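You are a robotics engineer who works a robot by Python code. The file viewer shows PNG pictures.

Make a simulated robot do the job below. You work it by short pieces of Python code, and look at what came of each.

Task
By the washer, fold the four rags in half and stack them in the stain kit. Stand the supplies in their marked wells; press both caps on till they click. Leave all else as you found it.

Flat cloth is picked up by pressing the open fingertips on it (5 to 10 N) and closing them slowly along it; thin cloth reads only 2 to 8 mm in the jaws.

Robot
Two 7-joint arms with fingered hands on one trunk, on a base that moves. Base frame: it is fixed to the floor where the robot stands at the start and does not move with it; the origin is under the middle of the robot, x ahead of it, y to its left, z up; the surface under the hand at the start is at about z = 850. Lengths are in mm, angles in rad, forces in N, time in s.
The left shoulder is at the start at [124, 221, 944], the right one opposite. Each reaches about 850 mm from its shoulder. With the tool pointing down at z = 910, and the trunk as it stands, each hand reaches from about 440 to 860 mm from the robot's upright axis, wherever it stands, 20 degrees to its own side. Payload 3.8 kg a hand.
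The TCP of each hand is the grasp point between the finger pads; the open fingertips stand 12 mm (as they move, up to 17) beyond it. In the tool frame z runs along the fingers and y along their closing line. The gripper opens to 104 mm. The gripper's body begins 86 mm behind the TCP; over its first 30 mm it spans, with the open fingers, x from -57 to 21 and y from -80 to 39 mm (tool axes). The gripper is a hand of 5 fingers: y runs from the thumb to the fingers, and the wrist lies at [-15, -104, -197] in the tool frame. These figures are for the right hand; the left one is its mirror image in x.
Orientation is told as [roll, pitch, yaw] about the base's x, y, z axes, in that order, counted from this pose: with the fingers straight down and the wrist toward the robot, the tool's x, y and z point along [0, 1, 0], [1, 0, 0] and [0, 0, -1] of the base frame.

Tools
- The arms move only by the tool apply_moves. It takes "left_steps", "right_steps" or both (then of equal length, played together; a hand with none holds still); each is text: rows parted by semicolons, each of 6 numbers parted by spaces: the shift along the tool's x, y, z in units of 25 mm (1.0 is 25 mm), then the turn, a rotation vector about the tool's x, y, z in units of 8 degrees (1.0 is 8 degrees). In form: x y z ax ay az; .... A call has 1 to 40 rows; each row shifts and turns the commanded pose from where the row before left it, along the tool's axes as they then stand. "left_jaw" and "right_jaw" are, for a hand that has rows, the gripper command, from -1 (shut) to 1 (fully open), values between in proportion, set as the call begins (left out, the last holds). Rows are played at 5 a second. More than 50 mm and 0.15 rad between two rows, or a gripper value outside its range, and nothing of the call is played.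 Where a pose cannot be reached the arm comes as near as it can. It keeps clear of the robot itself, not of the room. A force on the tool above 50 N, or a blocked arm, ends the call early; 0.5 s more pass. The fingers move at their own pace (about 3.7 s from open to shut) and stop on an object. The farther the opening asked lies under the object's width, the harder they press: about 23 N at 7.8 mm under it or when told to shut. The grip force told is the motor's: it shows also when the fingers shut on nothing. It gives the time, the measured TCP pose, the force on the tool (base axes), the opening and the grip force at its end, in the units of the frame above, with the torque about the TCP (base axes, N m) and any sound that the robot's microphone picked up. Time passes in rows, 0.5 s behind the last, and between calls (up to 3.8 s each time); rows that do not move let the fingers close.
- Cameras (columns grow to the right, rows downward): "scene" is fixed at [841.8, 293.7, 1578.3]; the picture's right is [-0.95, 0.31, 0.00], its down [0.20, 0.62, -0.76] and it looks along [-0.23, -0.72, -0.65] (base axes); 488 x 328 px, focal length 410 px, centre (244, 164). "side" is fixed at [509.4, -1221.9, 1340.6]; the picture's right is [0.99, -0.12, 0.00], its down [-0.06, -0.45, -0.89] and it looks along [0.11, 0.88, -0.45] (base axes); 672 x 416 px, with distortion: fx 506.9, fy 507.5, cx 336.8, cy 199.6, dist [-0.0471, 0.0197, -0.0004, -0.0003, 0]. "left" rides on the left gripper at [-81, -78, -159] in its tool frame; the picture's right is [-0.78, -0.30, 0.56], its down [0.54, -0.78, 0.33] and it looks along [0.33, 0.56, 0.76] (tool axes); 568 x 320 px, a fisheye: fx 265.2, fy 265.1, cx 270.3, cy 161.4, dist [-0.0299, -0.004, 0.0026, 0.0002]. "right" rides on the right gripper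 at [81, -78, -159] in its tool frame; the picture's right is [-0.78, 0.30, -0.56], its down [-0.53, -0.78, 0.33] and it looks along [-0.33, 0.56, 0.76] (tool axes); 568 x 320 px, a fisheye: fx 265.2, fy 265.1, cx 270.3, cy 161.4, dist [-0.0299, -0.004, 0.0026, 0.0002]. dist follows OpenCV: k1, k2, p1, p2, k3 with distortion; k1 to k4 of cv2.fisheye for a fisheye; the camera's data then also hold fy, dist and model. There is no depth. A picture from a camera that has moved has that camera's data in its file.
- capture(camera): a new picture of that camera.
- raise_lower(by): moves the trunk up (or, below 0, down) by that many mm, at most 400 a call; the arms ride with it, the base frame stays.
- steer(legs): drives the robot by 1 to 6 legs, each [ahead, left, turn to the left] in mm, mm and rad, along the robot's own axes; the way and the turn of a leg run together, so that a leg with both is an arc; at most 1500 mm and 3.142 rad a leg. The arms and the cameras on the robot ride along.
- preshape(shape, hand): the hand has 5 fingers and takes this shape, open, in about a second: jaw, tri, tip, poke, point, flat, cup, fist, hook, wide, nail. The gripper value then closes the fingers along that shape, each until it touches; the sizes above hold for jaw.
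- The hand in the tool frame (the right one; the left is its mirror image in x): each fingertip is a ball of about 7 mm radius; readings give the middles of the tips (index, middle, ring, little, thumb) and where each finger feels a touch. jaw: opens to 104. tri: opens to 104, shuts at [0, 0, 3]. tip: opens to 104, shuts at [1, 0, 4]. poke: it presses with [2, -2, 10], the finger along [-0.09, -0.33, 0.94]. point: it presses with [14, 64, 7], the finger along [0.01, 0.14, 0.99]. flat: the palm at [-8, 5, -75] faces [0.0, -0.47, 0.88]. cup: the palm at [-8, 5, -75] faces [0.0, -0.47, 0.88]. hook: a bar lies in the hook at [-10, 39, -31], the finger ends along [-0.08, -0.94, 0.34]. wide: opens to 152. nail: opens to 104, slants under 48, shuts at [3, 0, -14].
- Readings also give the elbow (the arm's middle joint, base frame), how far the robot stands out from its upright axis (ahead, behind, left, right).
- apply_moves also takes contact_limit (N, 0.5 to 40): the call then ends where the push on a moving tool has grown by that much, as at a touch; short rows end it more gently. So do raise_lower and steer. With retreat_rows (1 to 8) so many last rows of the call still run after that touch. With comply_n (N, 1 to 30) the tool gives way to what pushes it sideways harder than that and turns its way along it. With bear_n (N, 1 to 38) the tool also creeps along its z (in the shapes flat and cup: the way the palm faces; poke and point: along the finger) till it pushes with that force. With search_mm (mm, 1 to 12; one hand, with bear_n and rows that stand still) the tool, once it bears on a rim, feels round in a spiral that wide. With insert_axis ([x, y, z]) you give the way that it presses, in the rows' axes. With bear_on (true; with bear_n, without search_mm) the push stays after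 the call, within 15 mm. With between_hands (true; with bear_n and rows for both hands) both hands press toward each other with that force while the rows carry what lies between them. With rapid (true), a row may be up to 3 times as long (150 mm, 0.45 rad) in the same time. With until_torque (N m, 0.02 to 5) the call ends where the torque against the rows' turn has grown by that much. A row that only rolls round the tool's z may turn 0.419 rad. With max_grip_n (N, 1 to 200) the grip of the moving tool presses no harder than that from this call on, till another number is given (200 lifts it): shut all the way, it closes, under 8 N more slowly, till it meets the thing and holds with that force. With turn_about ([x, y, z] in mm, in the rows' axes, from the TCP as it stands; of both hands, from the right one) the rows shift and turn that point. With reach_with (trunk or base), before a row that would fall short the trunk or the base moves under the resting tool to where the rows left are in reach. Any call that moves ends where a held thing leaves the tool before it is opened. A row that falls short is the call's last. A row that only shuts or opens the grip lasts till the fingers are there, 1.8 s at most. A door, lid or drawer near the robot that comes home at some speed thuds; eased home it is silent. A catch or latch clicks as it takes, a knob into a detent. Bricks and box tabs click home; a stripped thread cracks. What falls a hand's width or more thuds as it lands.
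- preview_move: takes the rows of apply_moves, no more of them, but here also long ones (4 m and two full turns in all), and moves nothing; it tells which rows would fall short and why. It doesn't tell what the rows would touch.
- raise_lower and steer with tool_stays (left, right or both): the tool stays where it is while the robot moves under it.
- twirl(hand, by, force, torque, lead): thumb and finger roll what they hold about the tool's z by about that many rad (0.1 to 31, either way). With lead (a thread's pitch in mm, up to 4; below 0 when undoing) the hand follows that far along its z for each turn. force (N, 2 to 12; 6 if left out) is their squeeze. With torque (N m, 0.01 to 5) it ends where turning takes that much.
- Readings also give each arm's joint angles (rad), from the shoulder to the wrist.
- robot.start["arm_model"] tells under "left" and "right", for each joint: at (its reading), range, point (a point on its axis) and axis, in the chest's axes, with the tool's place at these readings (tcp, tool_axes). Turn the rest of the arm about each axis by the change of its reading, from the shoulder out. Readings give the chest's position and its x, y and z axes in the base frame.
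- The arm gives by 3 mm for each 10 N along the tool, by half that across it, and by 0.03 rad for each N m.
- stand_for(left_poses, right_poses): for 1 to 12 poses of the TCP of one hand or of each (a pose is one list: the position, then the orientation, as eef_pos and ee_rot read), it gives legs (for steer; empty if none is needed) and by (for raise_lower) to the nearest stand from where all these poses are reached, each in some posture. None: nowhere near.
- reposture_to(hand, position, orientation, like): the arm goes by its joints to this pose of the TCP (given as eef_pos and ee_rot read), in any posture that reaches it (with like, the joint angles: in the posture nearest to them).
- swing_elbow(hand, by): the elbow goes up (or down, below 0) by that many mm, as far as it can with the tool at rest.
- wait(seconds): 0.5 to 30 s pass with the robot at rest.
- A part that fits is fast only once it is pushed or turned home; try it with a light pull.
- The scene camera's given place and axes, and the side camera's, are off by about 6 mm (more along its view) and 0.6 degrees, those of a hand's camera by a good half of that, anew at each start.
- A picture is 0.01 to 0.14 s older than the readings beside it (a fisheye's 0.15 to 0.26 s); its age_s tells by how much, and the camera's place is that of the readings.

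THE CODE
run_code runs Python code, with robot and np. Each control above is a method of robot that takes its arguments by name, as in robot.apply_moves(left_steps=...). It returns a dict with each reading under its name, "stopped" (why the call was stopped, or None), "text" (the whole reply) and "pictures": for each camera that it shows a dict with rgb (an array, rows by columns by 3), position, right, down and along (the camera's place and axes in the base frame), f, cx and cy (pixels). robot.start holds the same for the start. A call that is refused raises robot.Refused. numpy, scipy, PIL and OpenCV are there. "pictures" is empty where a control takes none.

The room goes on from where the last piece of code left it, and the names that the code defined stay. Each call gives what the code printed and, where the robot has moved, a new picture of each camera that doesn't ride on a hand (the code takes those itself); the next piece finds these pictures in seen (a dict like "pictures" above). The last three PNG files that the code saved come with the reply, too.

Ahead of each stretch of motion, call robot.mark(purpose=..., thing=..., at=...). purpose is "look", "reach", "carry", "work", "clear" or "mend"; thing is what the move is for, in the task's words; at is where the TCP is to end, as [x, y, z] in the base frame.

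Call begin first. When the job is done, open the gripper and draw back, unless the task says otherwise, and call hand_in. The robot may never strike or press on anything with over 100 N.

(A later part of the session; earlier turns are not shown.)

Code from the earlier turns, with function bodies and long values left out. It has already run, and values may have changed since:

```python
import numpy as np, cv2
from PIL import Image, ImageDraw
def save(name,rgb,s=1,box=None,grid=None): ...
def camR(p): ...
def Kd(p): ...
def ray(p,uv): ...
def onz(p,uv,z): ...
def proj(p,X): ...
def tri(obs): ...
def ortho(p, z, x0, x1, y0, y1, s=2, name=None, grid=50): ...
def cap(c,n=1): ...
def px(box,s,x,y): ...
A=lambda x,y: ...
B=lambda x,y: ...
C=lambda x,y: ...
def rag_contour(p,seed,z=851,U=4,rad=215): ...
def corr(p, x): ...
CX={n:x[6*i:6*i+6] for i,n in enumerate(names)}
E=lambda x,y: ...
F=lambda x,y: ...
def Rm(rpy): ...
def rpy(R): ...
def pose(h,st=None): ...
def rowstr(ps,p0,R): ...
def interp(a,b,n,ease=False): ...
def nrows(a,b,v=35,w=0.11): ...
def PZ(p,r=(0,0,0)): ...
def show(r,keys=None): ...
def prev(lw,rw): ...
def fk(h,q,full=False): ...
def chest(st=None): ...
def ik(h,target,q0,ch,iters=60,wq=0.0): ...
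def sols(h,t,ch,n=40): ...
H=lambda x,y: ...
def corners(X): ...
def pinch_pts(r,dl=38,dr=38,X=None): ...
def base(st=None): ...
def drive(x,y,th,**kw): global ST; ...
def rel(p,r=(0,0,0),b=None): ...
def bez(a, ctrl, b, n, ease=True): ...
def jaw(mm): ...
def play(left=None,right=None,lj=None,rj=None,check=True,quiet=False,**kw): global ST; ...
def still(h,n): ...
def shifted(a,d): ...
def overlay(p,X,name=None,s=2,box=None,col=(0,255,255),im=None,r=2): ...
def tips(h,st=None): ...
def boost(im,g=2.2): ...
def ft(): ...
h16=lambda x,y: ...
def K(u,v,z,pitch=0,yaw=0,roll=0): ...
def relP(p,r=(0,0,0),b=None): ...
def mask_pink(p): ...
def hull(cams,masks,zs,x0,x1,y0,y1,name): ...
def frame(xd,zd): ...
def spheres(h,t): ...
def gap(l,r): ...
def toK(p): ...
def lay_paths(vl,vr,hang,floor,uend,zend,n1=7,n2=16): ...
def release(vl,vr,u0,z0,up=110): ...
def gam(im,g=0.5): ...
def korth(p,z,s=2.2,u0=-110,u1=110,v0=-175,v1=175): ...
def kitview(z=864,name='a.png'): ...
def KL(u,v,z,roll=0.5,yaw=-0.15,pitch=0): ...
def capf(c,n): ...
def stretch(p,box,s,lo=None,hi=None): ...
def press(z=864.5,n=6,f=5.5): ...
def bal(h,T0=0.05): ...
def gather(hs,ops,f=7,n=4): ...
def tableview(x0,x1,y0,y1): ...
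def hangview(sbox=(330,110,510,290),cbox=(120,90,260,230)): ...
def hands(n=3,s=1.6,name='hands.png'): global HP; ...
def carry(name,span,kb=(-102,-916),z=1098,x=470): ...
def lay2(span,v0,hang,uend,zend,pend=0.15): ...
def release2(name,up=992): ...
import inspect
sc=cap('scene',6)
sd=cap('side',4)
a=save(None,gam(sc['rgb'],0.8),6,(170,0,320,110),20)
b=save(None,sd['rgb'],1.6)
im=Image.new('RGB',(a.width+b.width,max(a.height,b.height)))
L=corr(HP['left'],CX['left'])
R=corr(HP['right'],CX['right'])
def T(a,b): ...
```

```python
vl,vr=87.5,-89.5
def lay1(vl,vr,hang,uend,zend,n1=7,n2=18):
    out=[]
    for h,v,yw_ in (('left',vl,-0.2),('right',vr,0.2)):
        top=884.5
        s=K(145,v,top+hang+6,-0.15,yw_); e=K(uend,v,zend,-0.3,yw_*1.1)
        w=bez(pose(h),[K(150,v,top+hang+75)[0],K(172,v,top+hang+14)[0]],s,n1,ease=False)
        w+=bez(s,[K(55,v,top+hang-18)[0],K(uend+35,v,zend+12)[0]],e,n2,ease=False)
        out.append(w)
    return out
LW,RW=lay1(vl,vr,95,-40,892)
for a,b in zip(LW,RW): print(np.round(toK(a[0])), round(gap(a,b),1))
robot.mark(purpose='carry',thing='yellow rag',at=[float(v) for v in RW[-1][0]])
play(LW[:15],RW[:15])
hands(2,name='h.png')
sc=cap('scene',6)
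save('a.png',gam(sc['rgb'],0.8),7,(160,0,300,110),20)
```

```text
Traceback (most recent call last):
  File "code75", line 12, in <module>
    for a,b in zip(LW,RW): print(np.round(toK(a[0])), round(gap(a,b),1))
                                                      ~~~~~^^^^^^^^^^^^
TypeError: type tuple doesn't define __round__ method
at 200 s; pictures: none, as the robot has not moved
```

```python
for a,b in zip(LW,RW): print(np.round(toK(a[0])), gap(a,b))
robot.mark(purpose='carry',thing='yellow rag',at=[float(v) for v in RW[-1][0]])
play(LW[:15],RW[:15])
hands(2,name='h.png')
sc=cap('scene',6)
save('a.png',gam(sc['rgb'],0.8),7,(160,0,300,110),20)
```

```text
[  63.  100. 1088.] (4, (np.int64(0), np.int64(0)))
[  86.   97. 1077.] (5, (np.int64(0), np.int64(0)))
[ 107.   94. 1063.] (6, (np.int64(0), np.int64(0)))
[ 127.   91. 1047.] (7, (np.int64(0), np.int64(0)))
[ 144.   89. 1029.] (8, (np.int64(0), np.int64(0)))
[ 155.   88. 1006.] (9, (np.int64(0), np.int64(0)))
[145.  88. 986.] (10, (np.int64(0), np.int64(0)))
[134.  88. 982.] (11, (np.int64(0), np.int64(0)))
[123.  87. 979.] (12, (np.int64(0), np.int64(0)))
[112.  88. 975.] (13, (np.int64(0), np.int64(0)))
[101.  87. 971.] (13, (np.int64(0), np.int64(0)))
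[ 91.  88. 966.] (14, (np.int64(0), np.int64(0)))
[ 80.  87. 961.] (15, (np.int64(0), np.int64(0)))
[ 70.  88. 956.] (16, (np.int64(0), np.int64(0)))
[ 60.  88. 950.] (16, (np.int64(0), np.int64(0)))
[ 50.  88. 945.] (17, (np.int64(0), np.int64(0)))
[ 40.  88. 939.] (18, (np.int64(0), np.int64(0)))
[ 30.  87. 933.] (19, (np.int64(0), np.int64(0)))
[ 20.  87. 927.] (19, (np.int64(0), np.int64(0)))
[ 10.  87. 921.] (20, (np.int64(0), np.int64(0)))
[  0.  87. 914.] (21, (np.int64(0), np.int64(0)))
[ -9.  87. 908.] (22, (np.int64(0), np.int64(0)))
[-19.  87. 902.] (22, (np.int64(0), np.int64(0)))
[-29.  87. 897.] (23, (np.int64(0), np.int64(0)))
[-40.  87. 892.] (24, (np.int64(0), np.int64(0)))
t 203.9 stopped: None
left [518.2, -863.6, 950.2] [0.002, -0.213, -0.267] F [0.3, 0.0, 0.0] T [-0.01, 0.03, -0.01] w 0.0 g 22.4 q [1.314, 0.648, -1.077, 1.798, 0.665, -1.251, 0.824] el [209.1, -545.0, 1036.2]
right [509.0, -1039.9, 950.5] [-0.003, -0.216, 0.159] F [0.2, 0.1, 0.3] T [-0.01, 0.07, 0.01] w 6.9 g 23.0 q [1.548, 0.785, -1.358, 1.819, 0.799, -1.1, 0.927] el [156.9, -1327.0, 1089.0]
{"left joints allow a turn about the tool's z of": [2.269, -2.618], "right joints allow a turn about the tool's z of": [2.618, -2.443], 'trunk travel left (down, up)': [-206.0, 250.0], 'robot x, y, heading': [-100.6, -906.0, -0.054], 'stands out': [670.0, 340.0, 450.0, 480.0], 'chest position': [-83.7, -905.6, 1131.8]}
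at 205 s; pictures: scene, side, h.png, a.png
```

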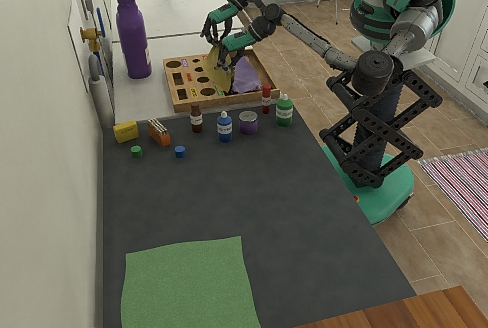

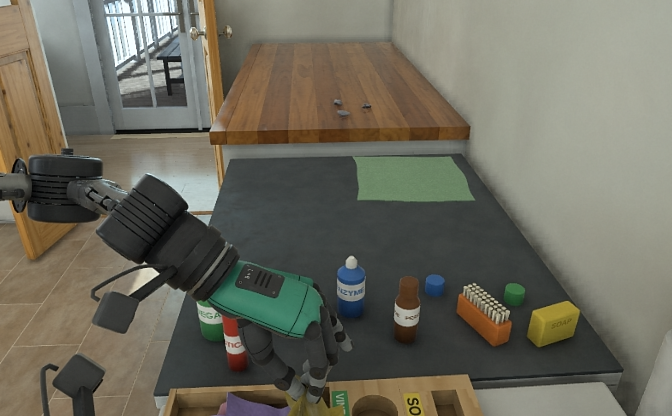

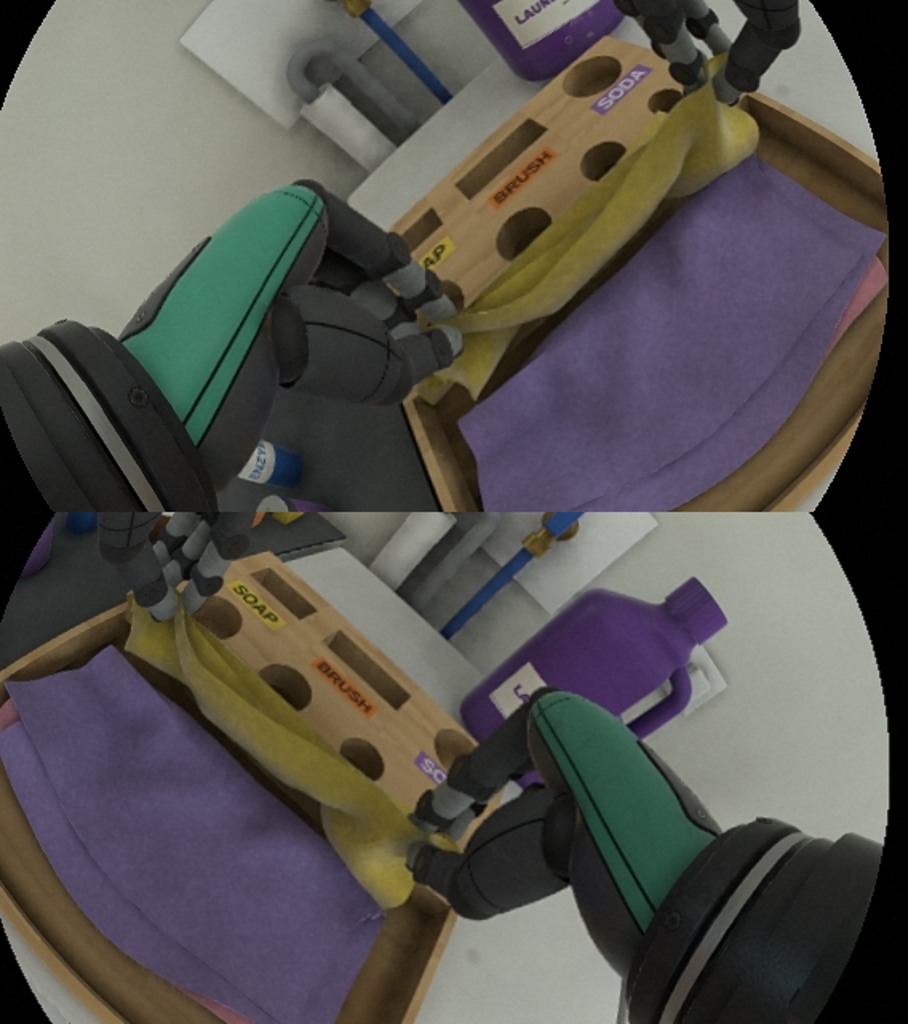

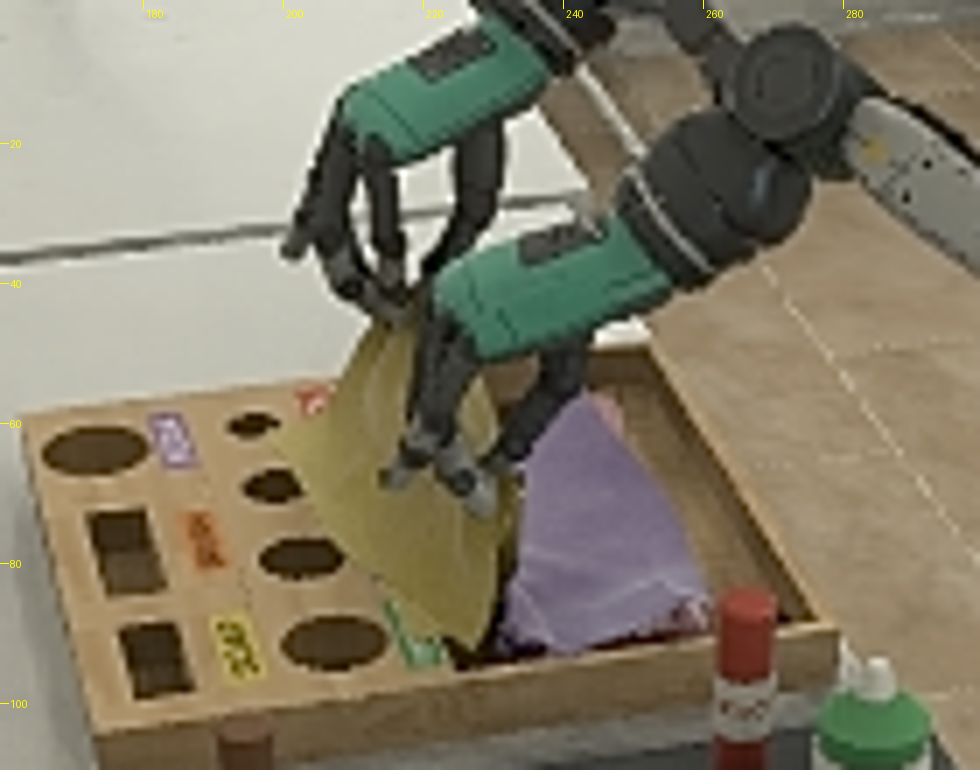

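```python
hands(4,name=None)
save('l.png',boost(HP['left']['rgb'],1.5),4.5,(240,20,520,280),20)
save('r.png',boost(HP['right']['rgb'],1.5),4.5,(50,30,310,270),20)
```

```text
at 205 s; pictures: l.png, r.png
```

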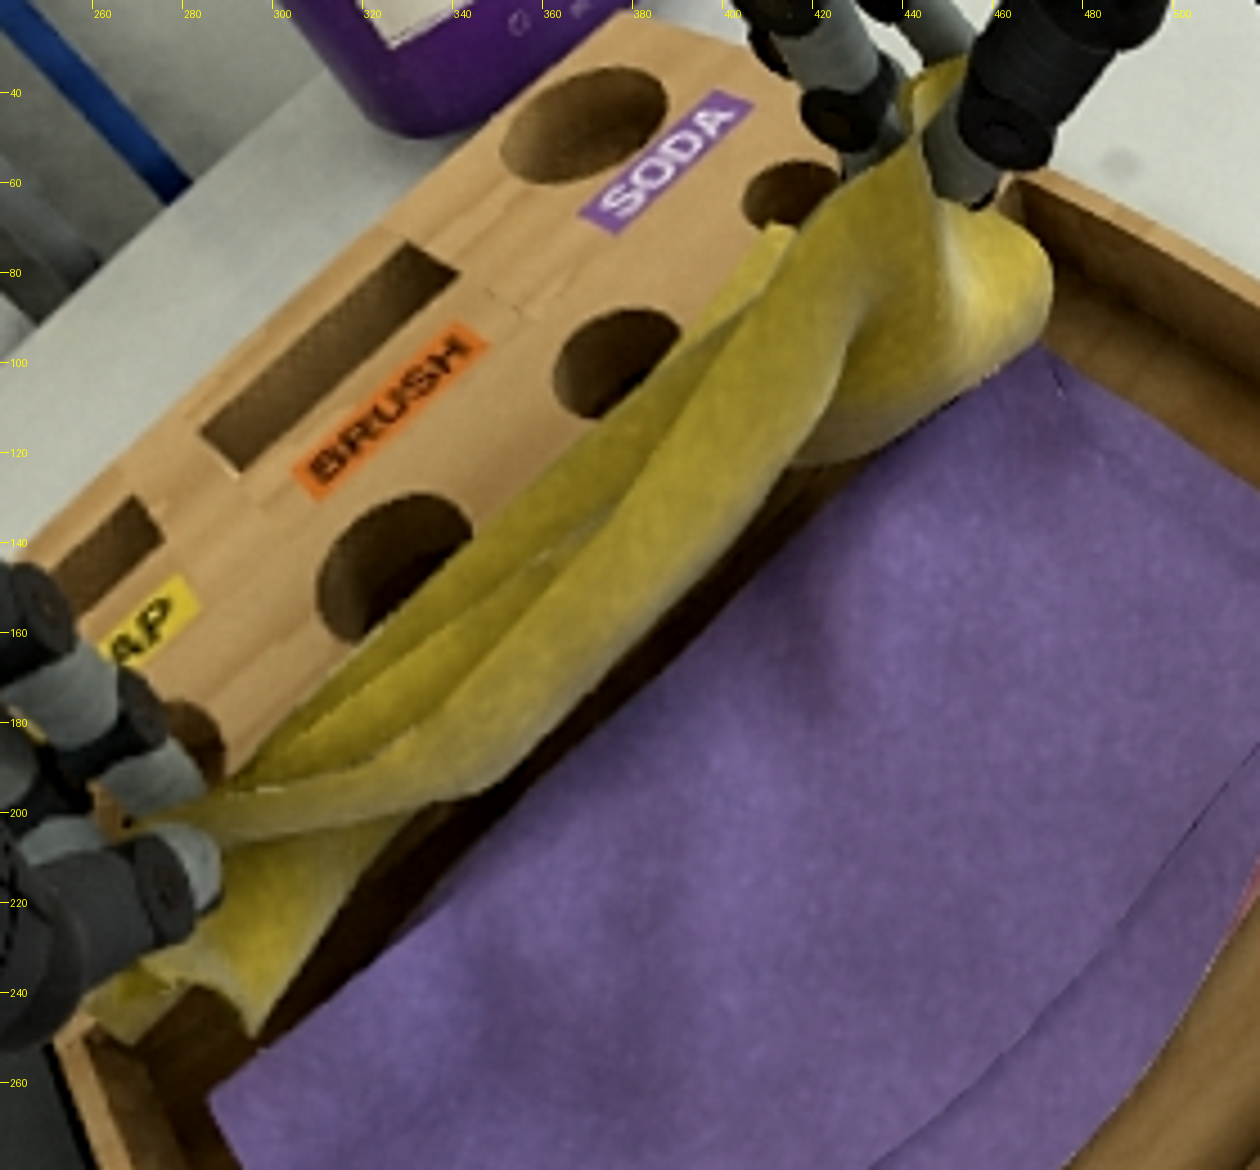

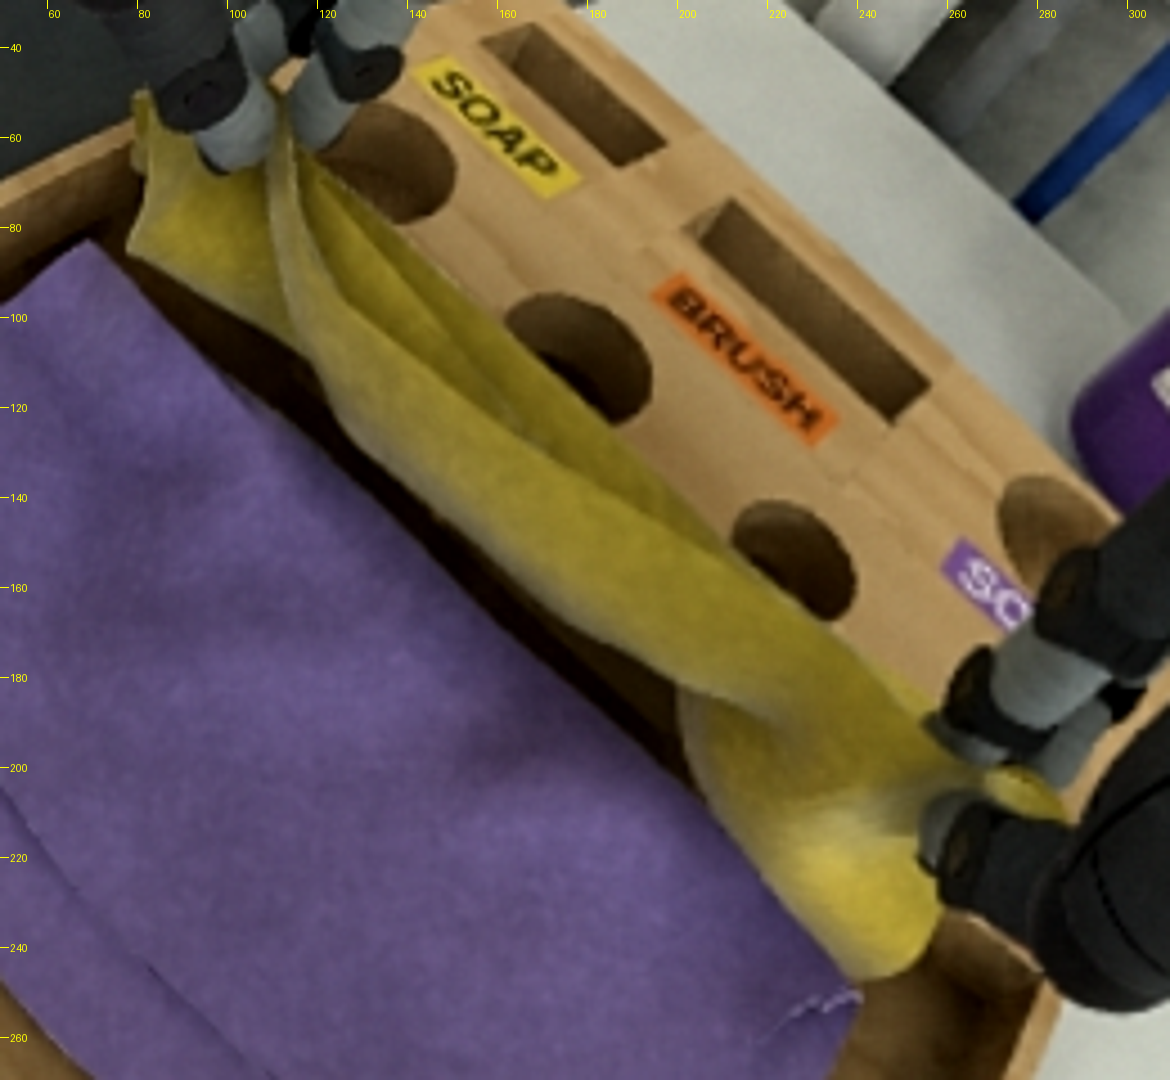

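```python
W=[]
for h,v,y_ in (('left',vl,-0.22),('right',vr,0.22)):
    W.append(bez(pose(h),[K(15,v,944)[0],K(-22,v,918)[0]],K(-42,v,893,-0.3,y_),11,ease=False))
play(W[0],W[1],contact_limit=8)
hands(3,name='h.png')
kitview(875)
```

```text
t 210.0 stopped: None
left [417.9, -858.7, 892.9] [-0.007, -0.307, -0.272] F [0.4, -0.2, 0.2] T [0.01, 0.03, -0.01] w 0.0 g 23.0 q [1.094, 0.859, -1.161, 2.22, 0.36, -1.237, 1.108] el [154.9, -493.9, 1008.1]
right [407.6, -1033.7, 892.6] [0.005, -0.302, 0.162] F [0.3, -0.1, 0.5] T [0.03, 0.05, 0.05] w 6.9 g 22.7 q [1.358, 0.997, -1.428, 2.244, 0.429, -1.119, 1.236] el [102.0, -1367.1, 1062.1]
{"left joints allow a turn about the tool's z of": [4.014, -1.745], "right joints allow a turn about the tool's z of": [1.92, -4.014], 'trunk travel left (down, up)': [-206.0, 250.0], 'robot x, y, heading': [-100.6, -906.0, -0.054], 'stands out': [570.0, 340.0, 490.0, 510.0], 'chest position': [-83.5, -905.5, 1131.7]}
at 210 s; pictures: scene, side, h.png, a.png
```

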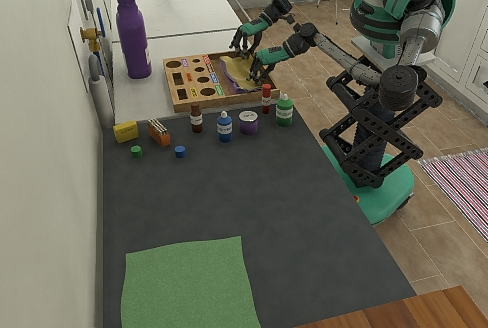

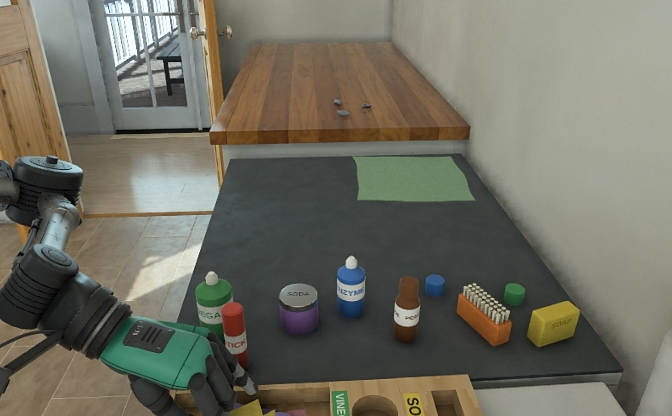

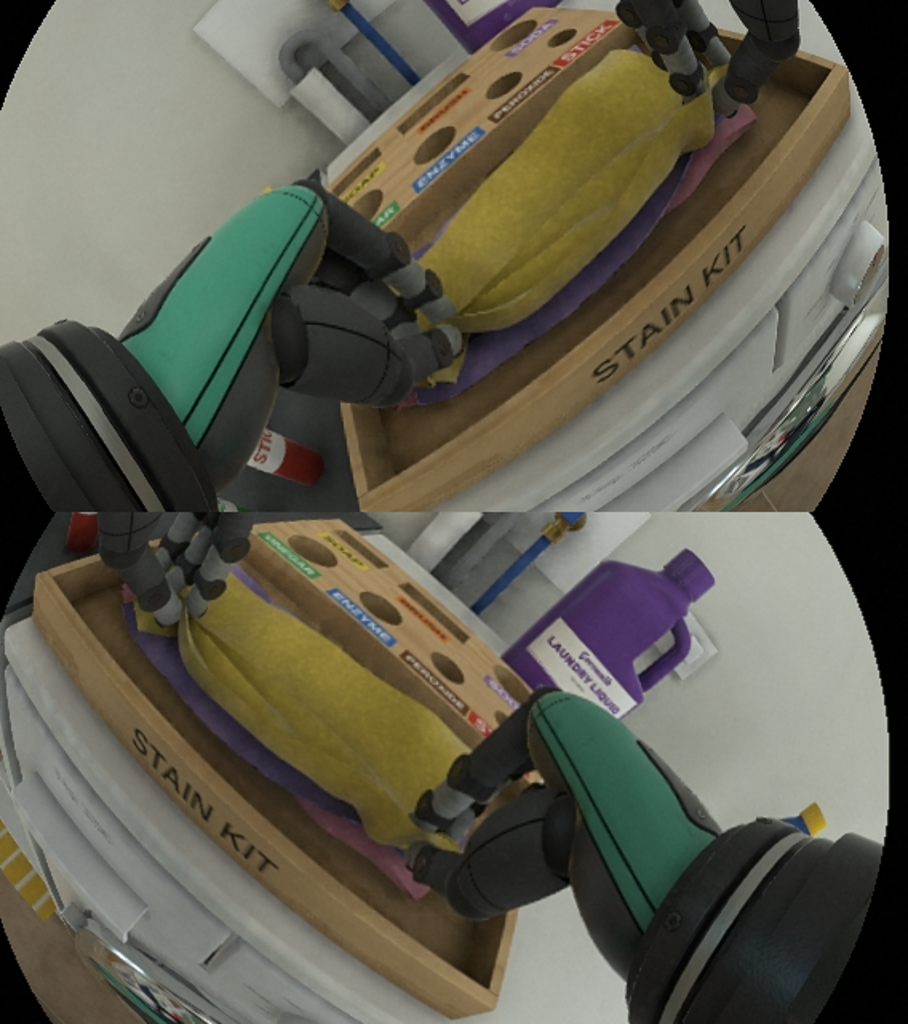

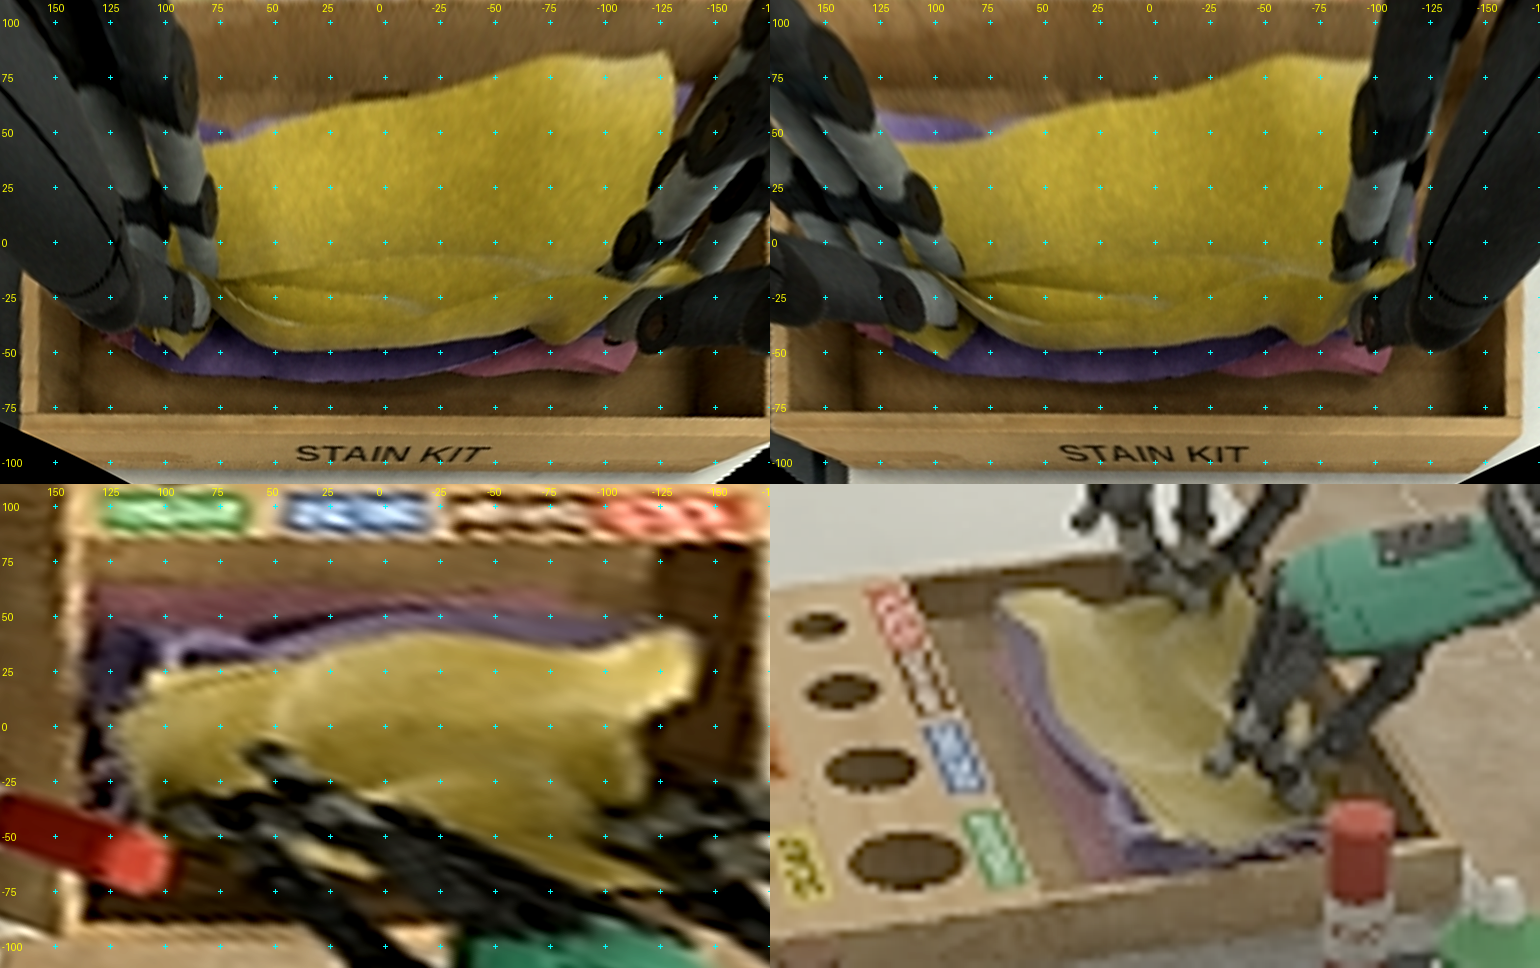

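```python
hands(6,name=None)
save('l.png',boost(HP['left']['rgb'],1.5),5,(230,10,490,270),20)
save('r.png',boost(HP['right']['rgb'],1.5),5,(55,10,310,260),20)
sc=cap('scene',12); sd=cap('side',8)
a=save(None,gam(sc['rgb'],0.75),11,(205,40,285,105),10); b=save(None,gam(sd['rgb'],0.8),7,(200,370,330,416),10)
im=Image.new('RGB',(max(a.width,b.width),a.height+b.height)); im.paste(a,(0,0)); im.paste(b,(0,a.height)); im.save('a.png')
```

```text
at 210 s; pictures: l.png, r.png, a.png
```

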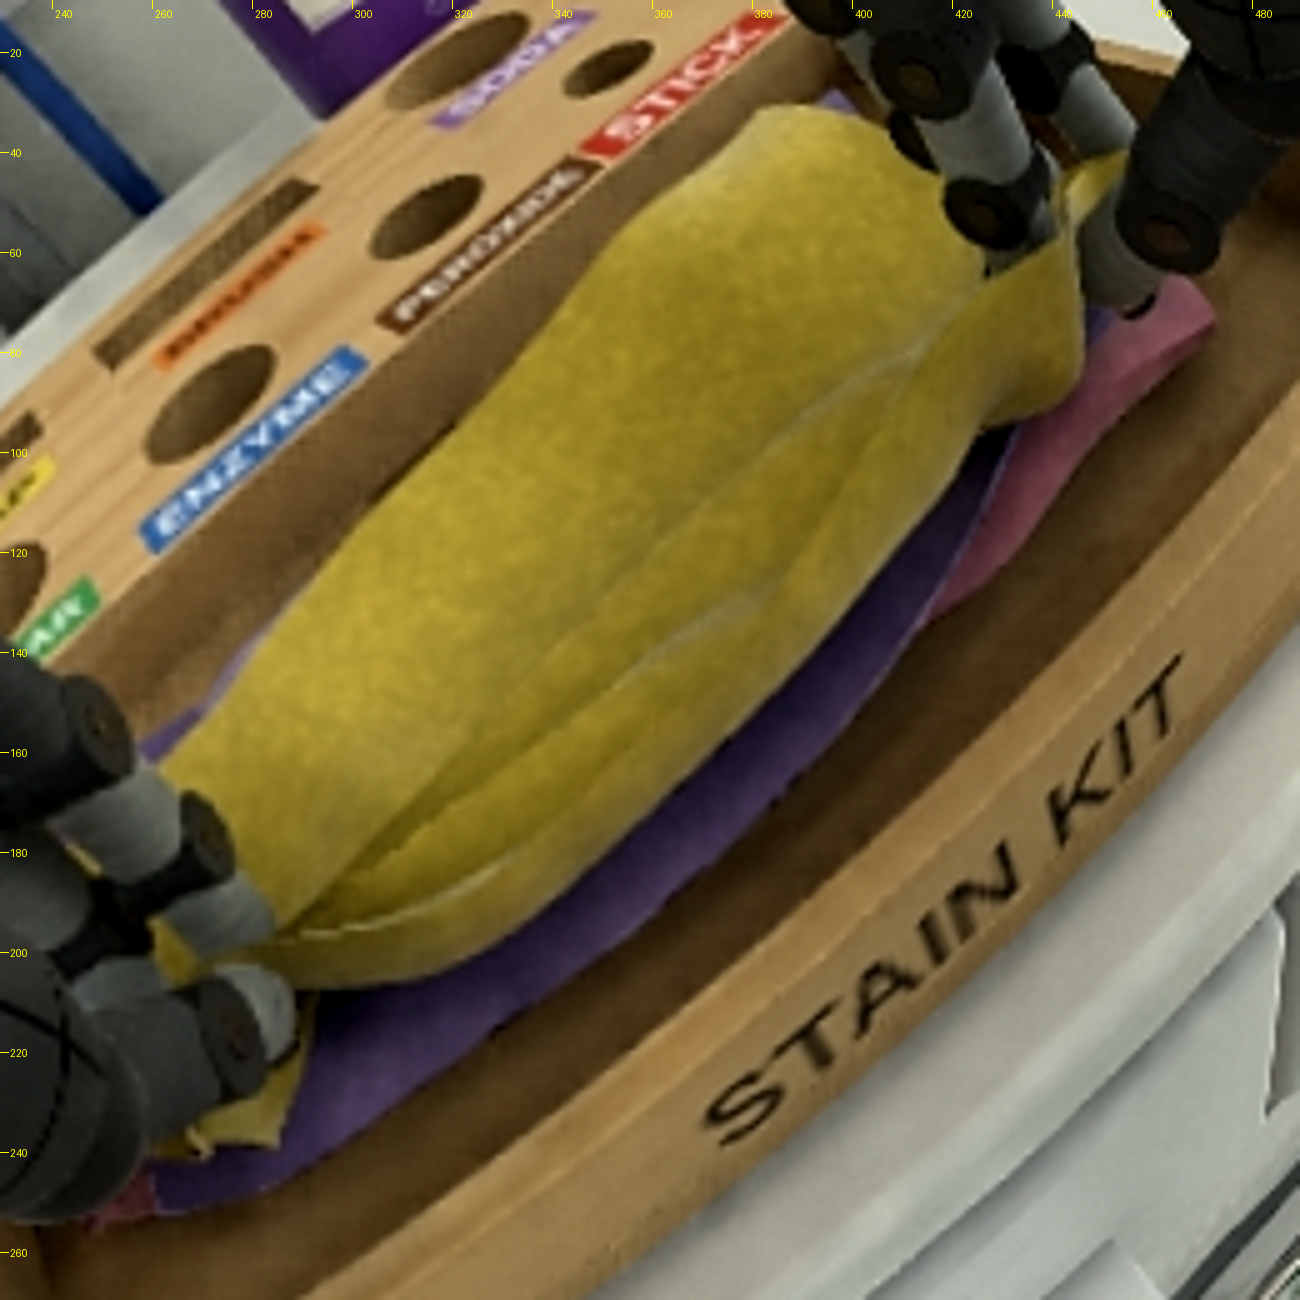

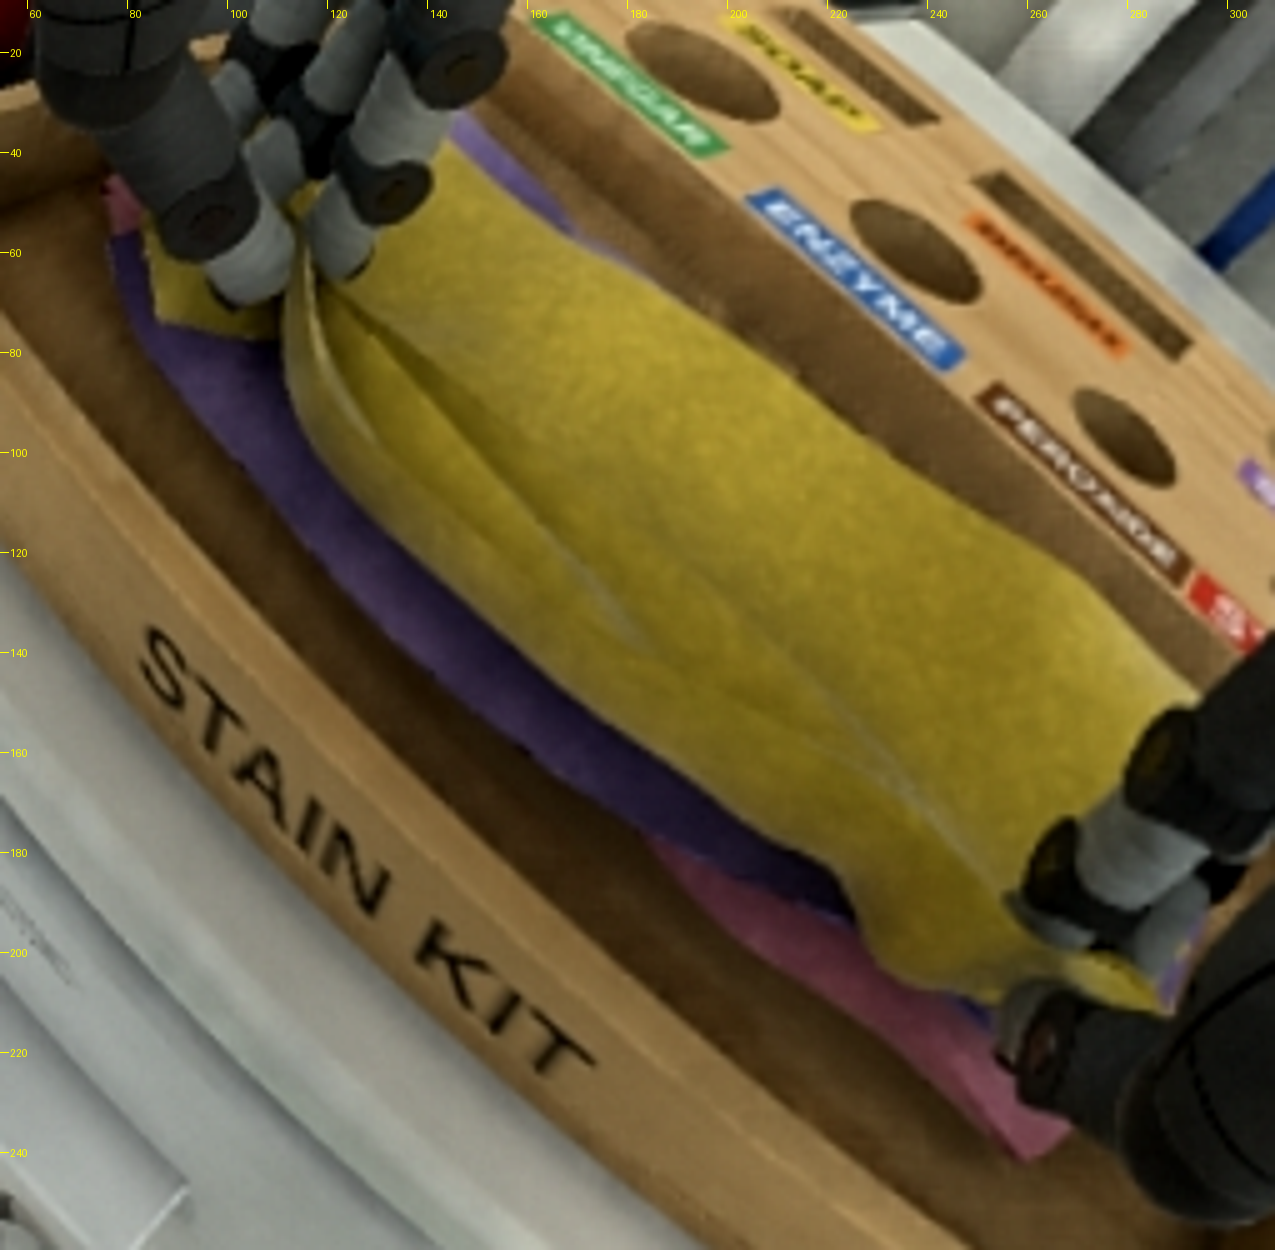

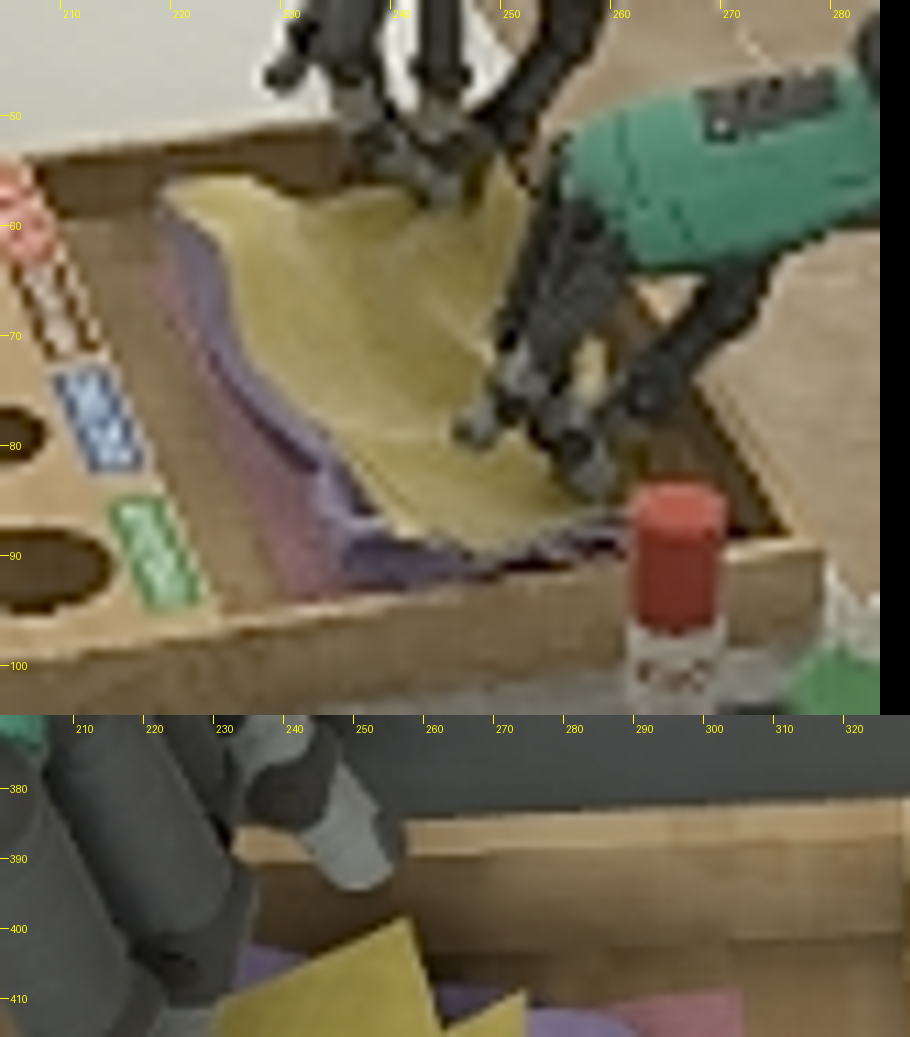

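```python
SD=corr(sd,CX['side']); SC=corr(sc,CX['scene']); L=corr(HP['left'],CX['left']); R=corr(HP['right'],CX['right'])
for nm,uv in (('A',(257.3,398.7)),('B',(274.3,409)),('pink',(305,409)),('purple',(233,402.5))):
    print(nm,[np.round(toK(onz(SD,uv,z)),0) for z in (865,875,885,895)])
for nm,uv in (('scA',(247,89.5)),('scB',(240,88)),('scFR',(219.5,56.5)),('purpFL',(235,91)),('pinkFL',(231,94))):
    print(nm,[np.round(toK(onz(SC,uv,z)),0) for z in (865,875,885,895)])
print('FR', tri([(SC,(219.5,56.5)),(L,(381,31))]))
print(toK(tri([(SC,(219.5,56.5)),(L,(381,31))])[0]))
print(toK(tri([(SC,(247,89.5)),(SD,(257.3,398.7))])[0]),toK(tri([(SC,(240,88)),(SD,(274.3,409))])[0]))
```

```text
A [array([  6., 156., 865.]), array([  7., 147., 875.]), array([  8., 138., 885.]), array([ 10., 129., 895.])]
B [array([ 26., 140., 865.]), array([ 27., 131., 875.]), array([ 28., 123., 885.]), array([ 29., 114., 895.])]
pink [array([ 61., 138., 865.]), array([ 61., 129., 875.]), array([ 62., 120., 885.]), array([ 62., 112., 895.])]
purple [array([-22., 152., 865.]), array([-20., 143., 875.]), array([-18., 134., 885.]), array([-16., 126., 895.])]
scA [array([  2., 103., 865.]), array([  7., 120., 875.]), array([ 11., 136., 885.]), array([ 16., 152., 895.])]
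scB [array([ 22.,  88., 865.]), array([ 27., 104., 875.]), array([ 31., 121., 885.]), array([ 35., 137., 895.])]
scFR [array([  39., -158.,  865.]), array([  43., -138.,  875.]), array([  47., -118.,  885.]), array([ 51., -98., 895.])]
purpFL [array([ 43., 102., 865.]), array([ 47., 118., 875.]), array([ 51., 135., 885.]), array([ 55., 151., 895.])]
pinkFL [array([ 61., 117., 865.]), array([ 64., 133., 875.]), array([ 68., 149., 885.]), array([ 72., 165., 895.])]
FR (array([  498.83, -1053.55,   894.3 ]), [array([-0.2, -0.5]), array([0.3, 1.6])])
[  50.07 -102.95  894.3 ]
[  9.97 136.93 885.77] [ 29.47 121.61 885.66]
at 210 s; pictures: none, as the robot has not moved
```

```python
W=release(vl,vr,-42,893,up=105)
robot.mark(purpose='clear',thing='yellow rag',at=[float(v) for v in W[1][-1][0]])
play(W[0],W[1],jaw(26),jaw(26))
hands(3,name='h.png')
kitview(885)
```

```text
t 214.1 stopped: None
left [393.6, -845.4, 998.3] [0.007, -0.194, -0.276] F [0.6, 0.4, 0.3] T [-0.04, 0.08, -0.05] w 28.2 g 0.1 q [1.309, 0.838, -0.984, 2.272, 0.777, -1.52, 0.991] el [179.9, -498.0, 1052.9]
right [382.6, -1045.9, 997.9] [-0.002, -0.201, 0.162] F [-0.1, -0.1, 0.1] T [0.02, 0.0, 0.02] w 28.2 g 0.1 q [1.576, 1.03, -1.255, 2.302, 0.897, -1.323, 1.068] el [103.0, -1374.0, 1107.9]
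{"left joints allow a turn about the tool's z of": [3.84, -1.92], "right joints allow a turn about the tool's z of": [1.92, -3.84], 'trunk travel left (down, up)': [-206.0, 250.0], 'robot x, y, heading': [-100.6, -906.0, -0.054], 'stands out': [550.0, 340.0, 490.0, 520.0], 'chest position': [-83.8, -905.5, 1132.6]}
at 214 s; pictures: scene, side, h.png, a.png
```

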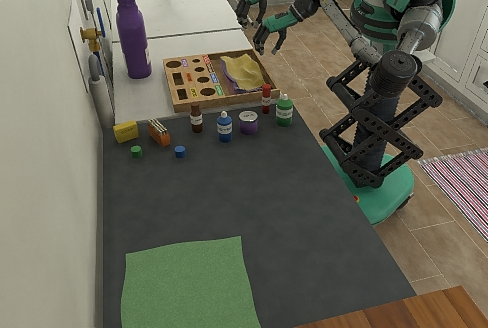

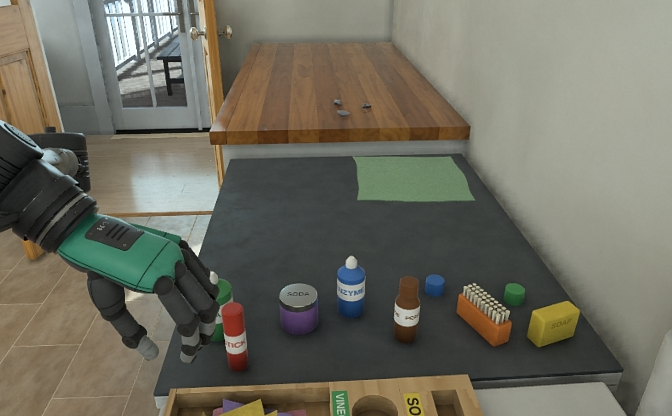

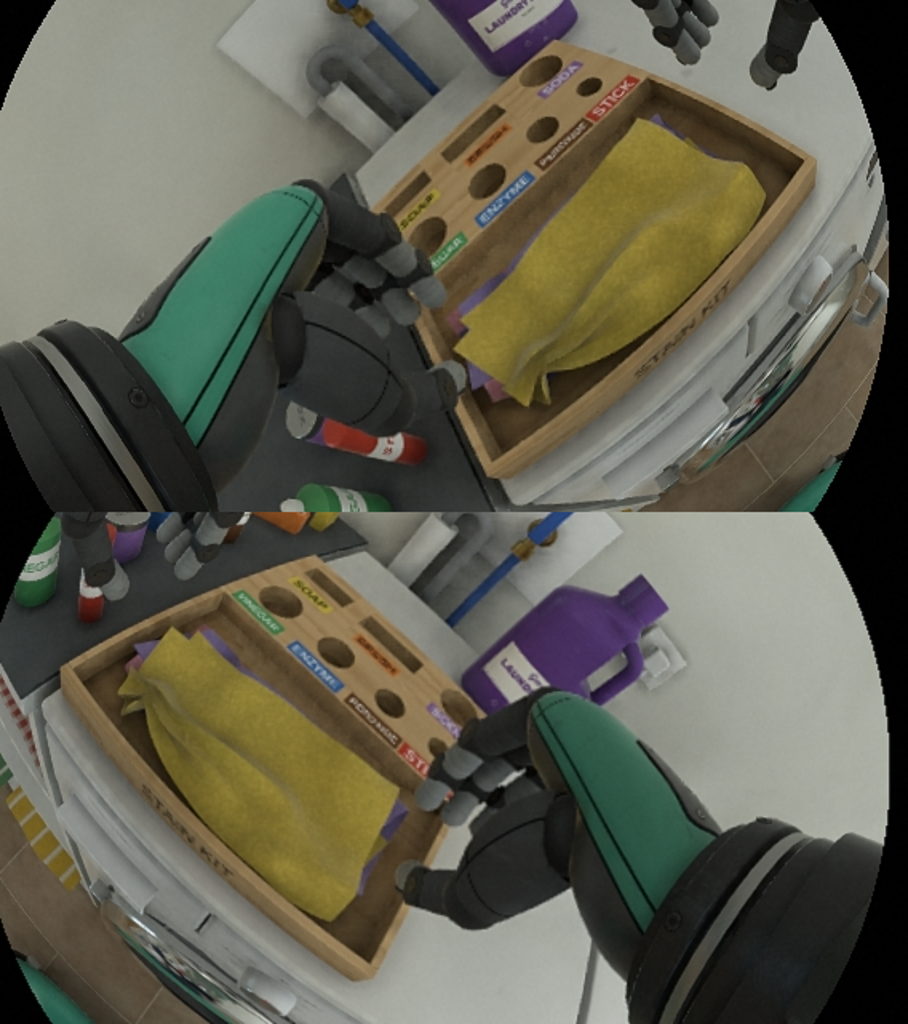

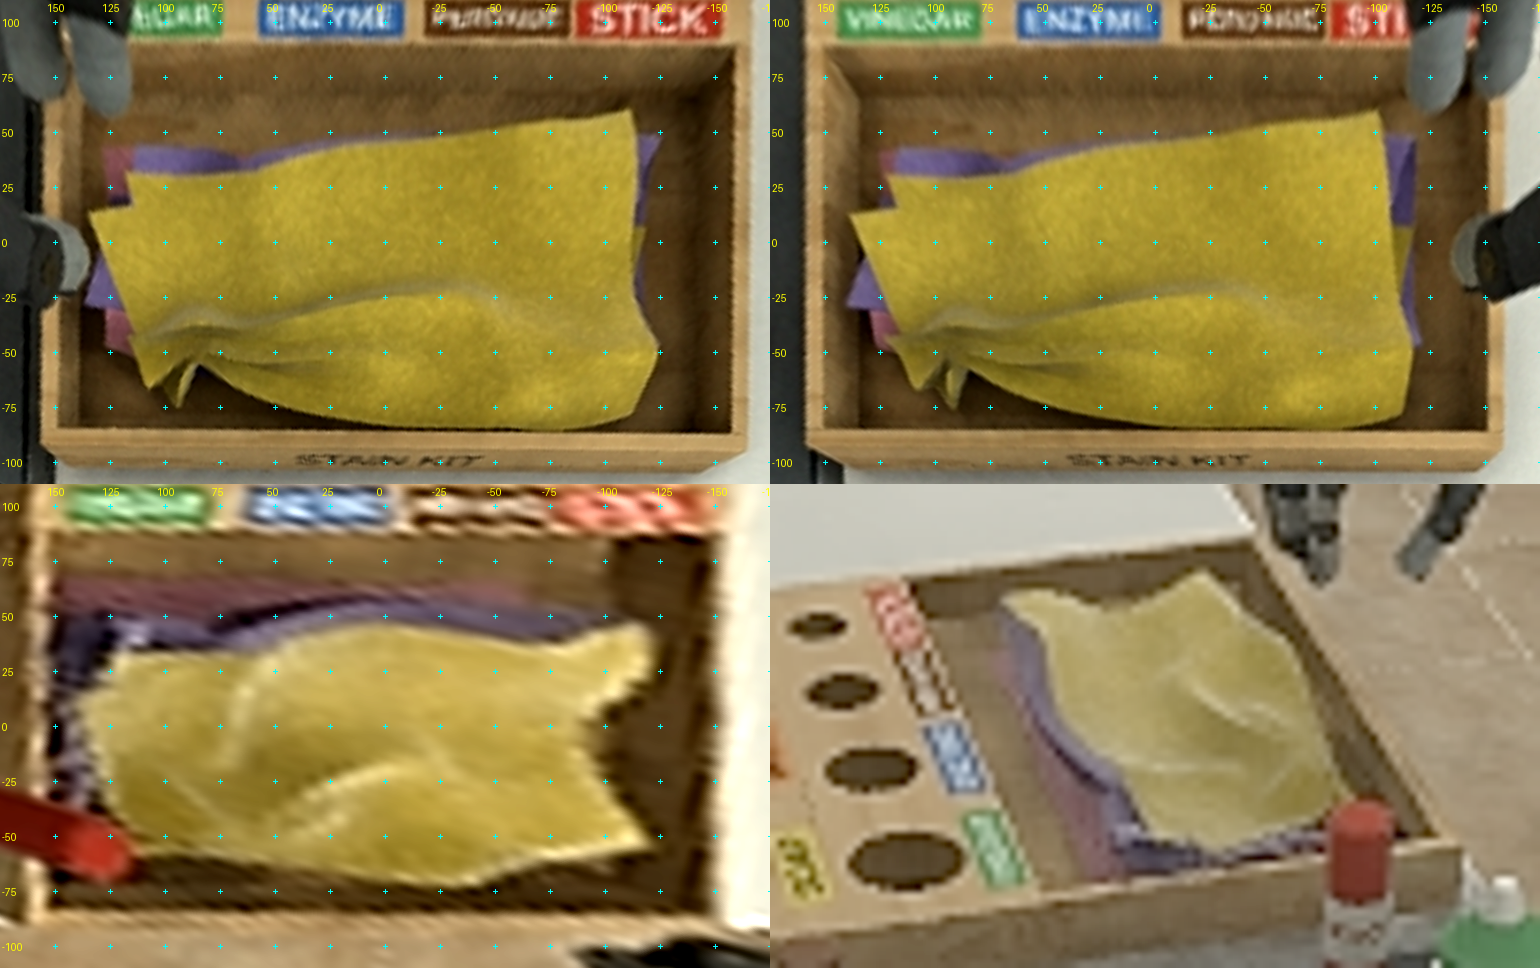

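```python
hands(8,name=None)
a=save(None,boost(HP['left']['rgb'],1.5),9,(385,60,490,150),10)
b=save(None,boost(HP['right']['rgb'],1.5),9,(170,150,275,262),10)
im=Image.new('RGB',(a.width+b.width,max(a.height,b.height))); im.paste(a,(0,0)); im.paste(b,(a.width,0)); im.save('l.png')
a=save(None,boost(HP['left']['rgb'],1.5),10,(270,170,365,262),10)
b=save(None,boost(HP['right']['rgb'],1.5),10,(65,60,160,150),10)
im=Image.new('RGB',(a.width+b.width,max(a.height,b.height))); im.paste(a,(0,0)); im.paste(b,(a.width,0)); im.save('r.png')
sc=cap('scene',16)
save('a.png',gam(sc['rgb'],0.75),14,(205,40,285,105),10)
```

```text
at 214 s; pictures: l.png, r.png, a.png
```

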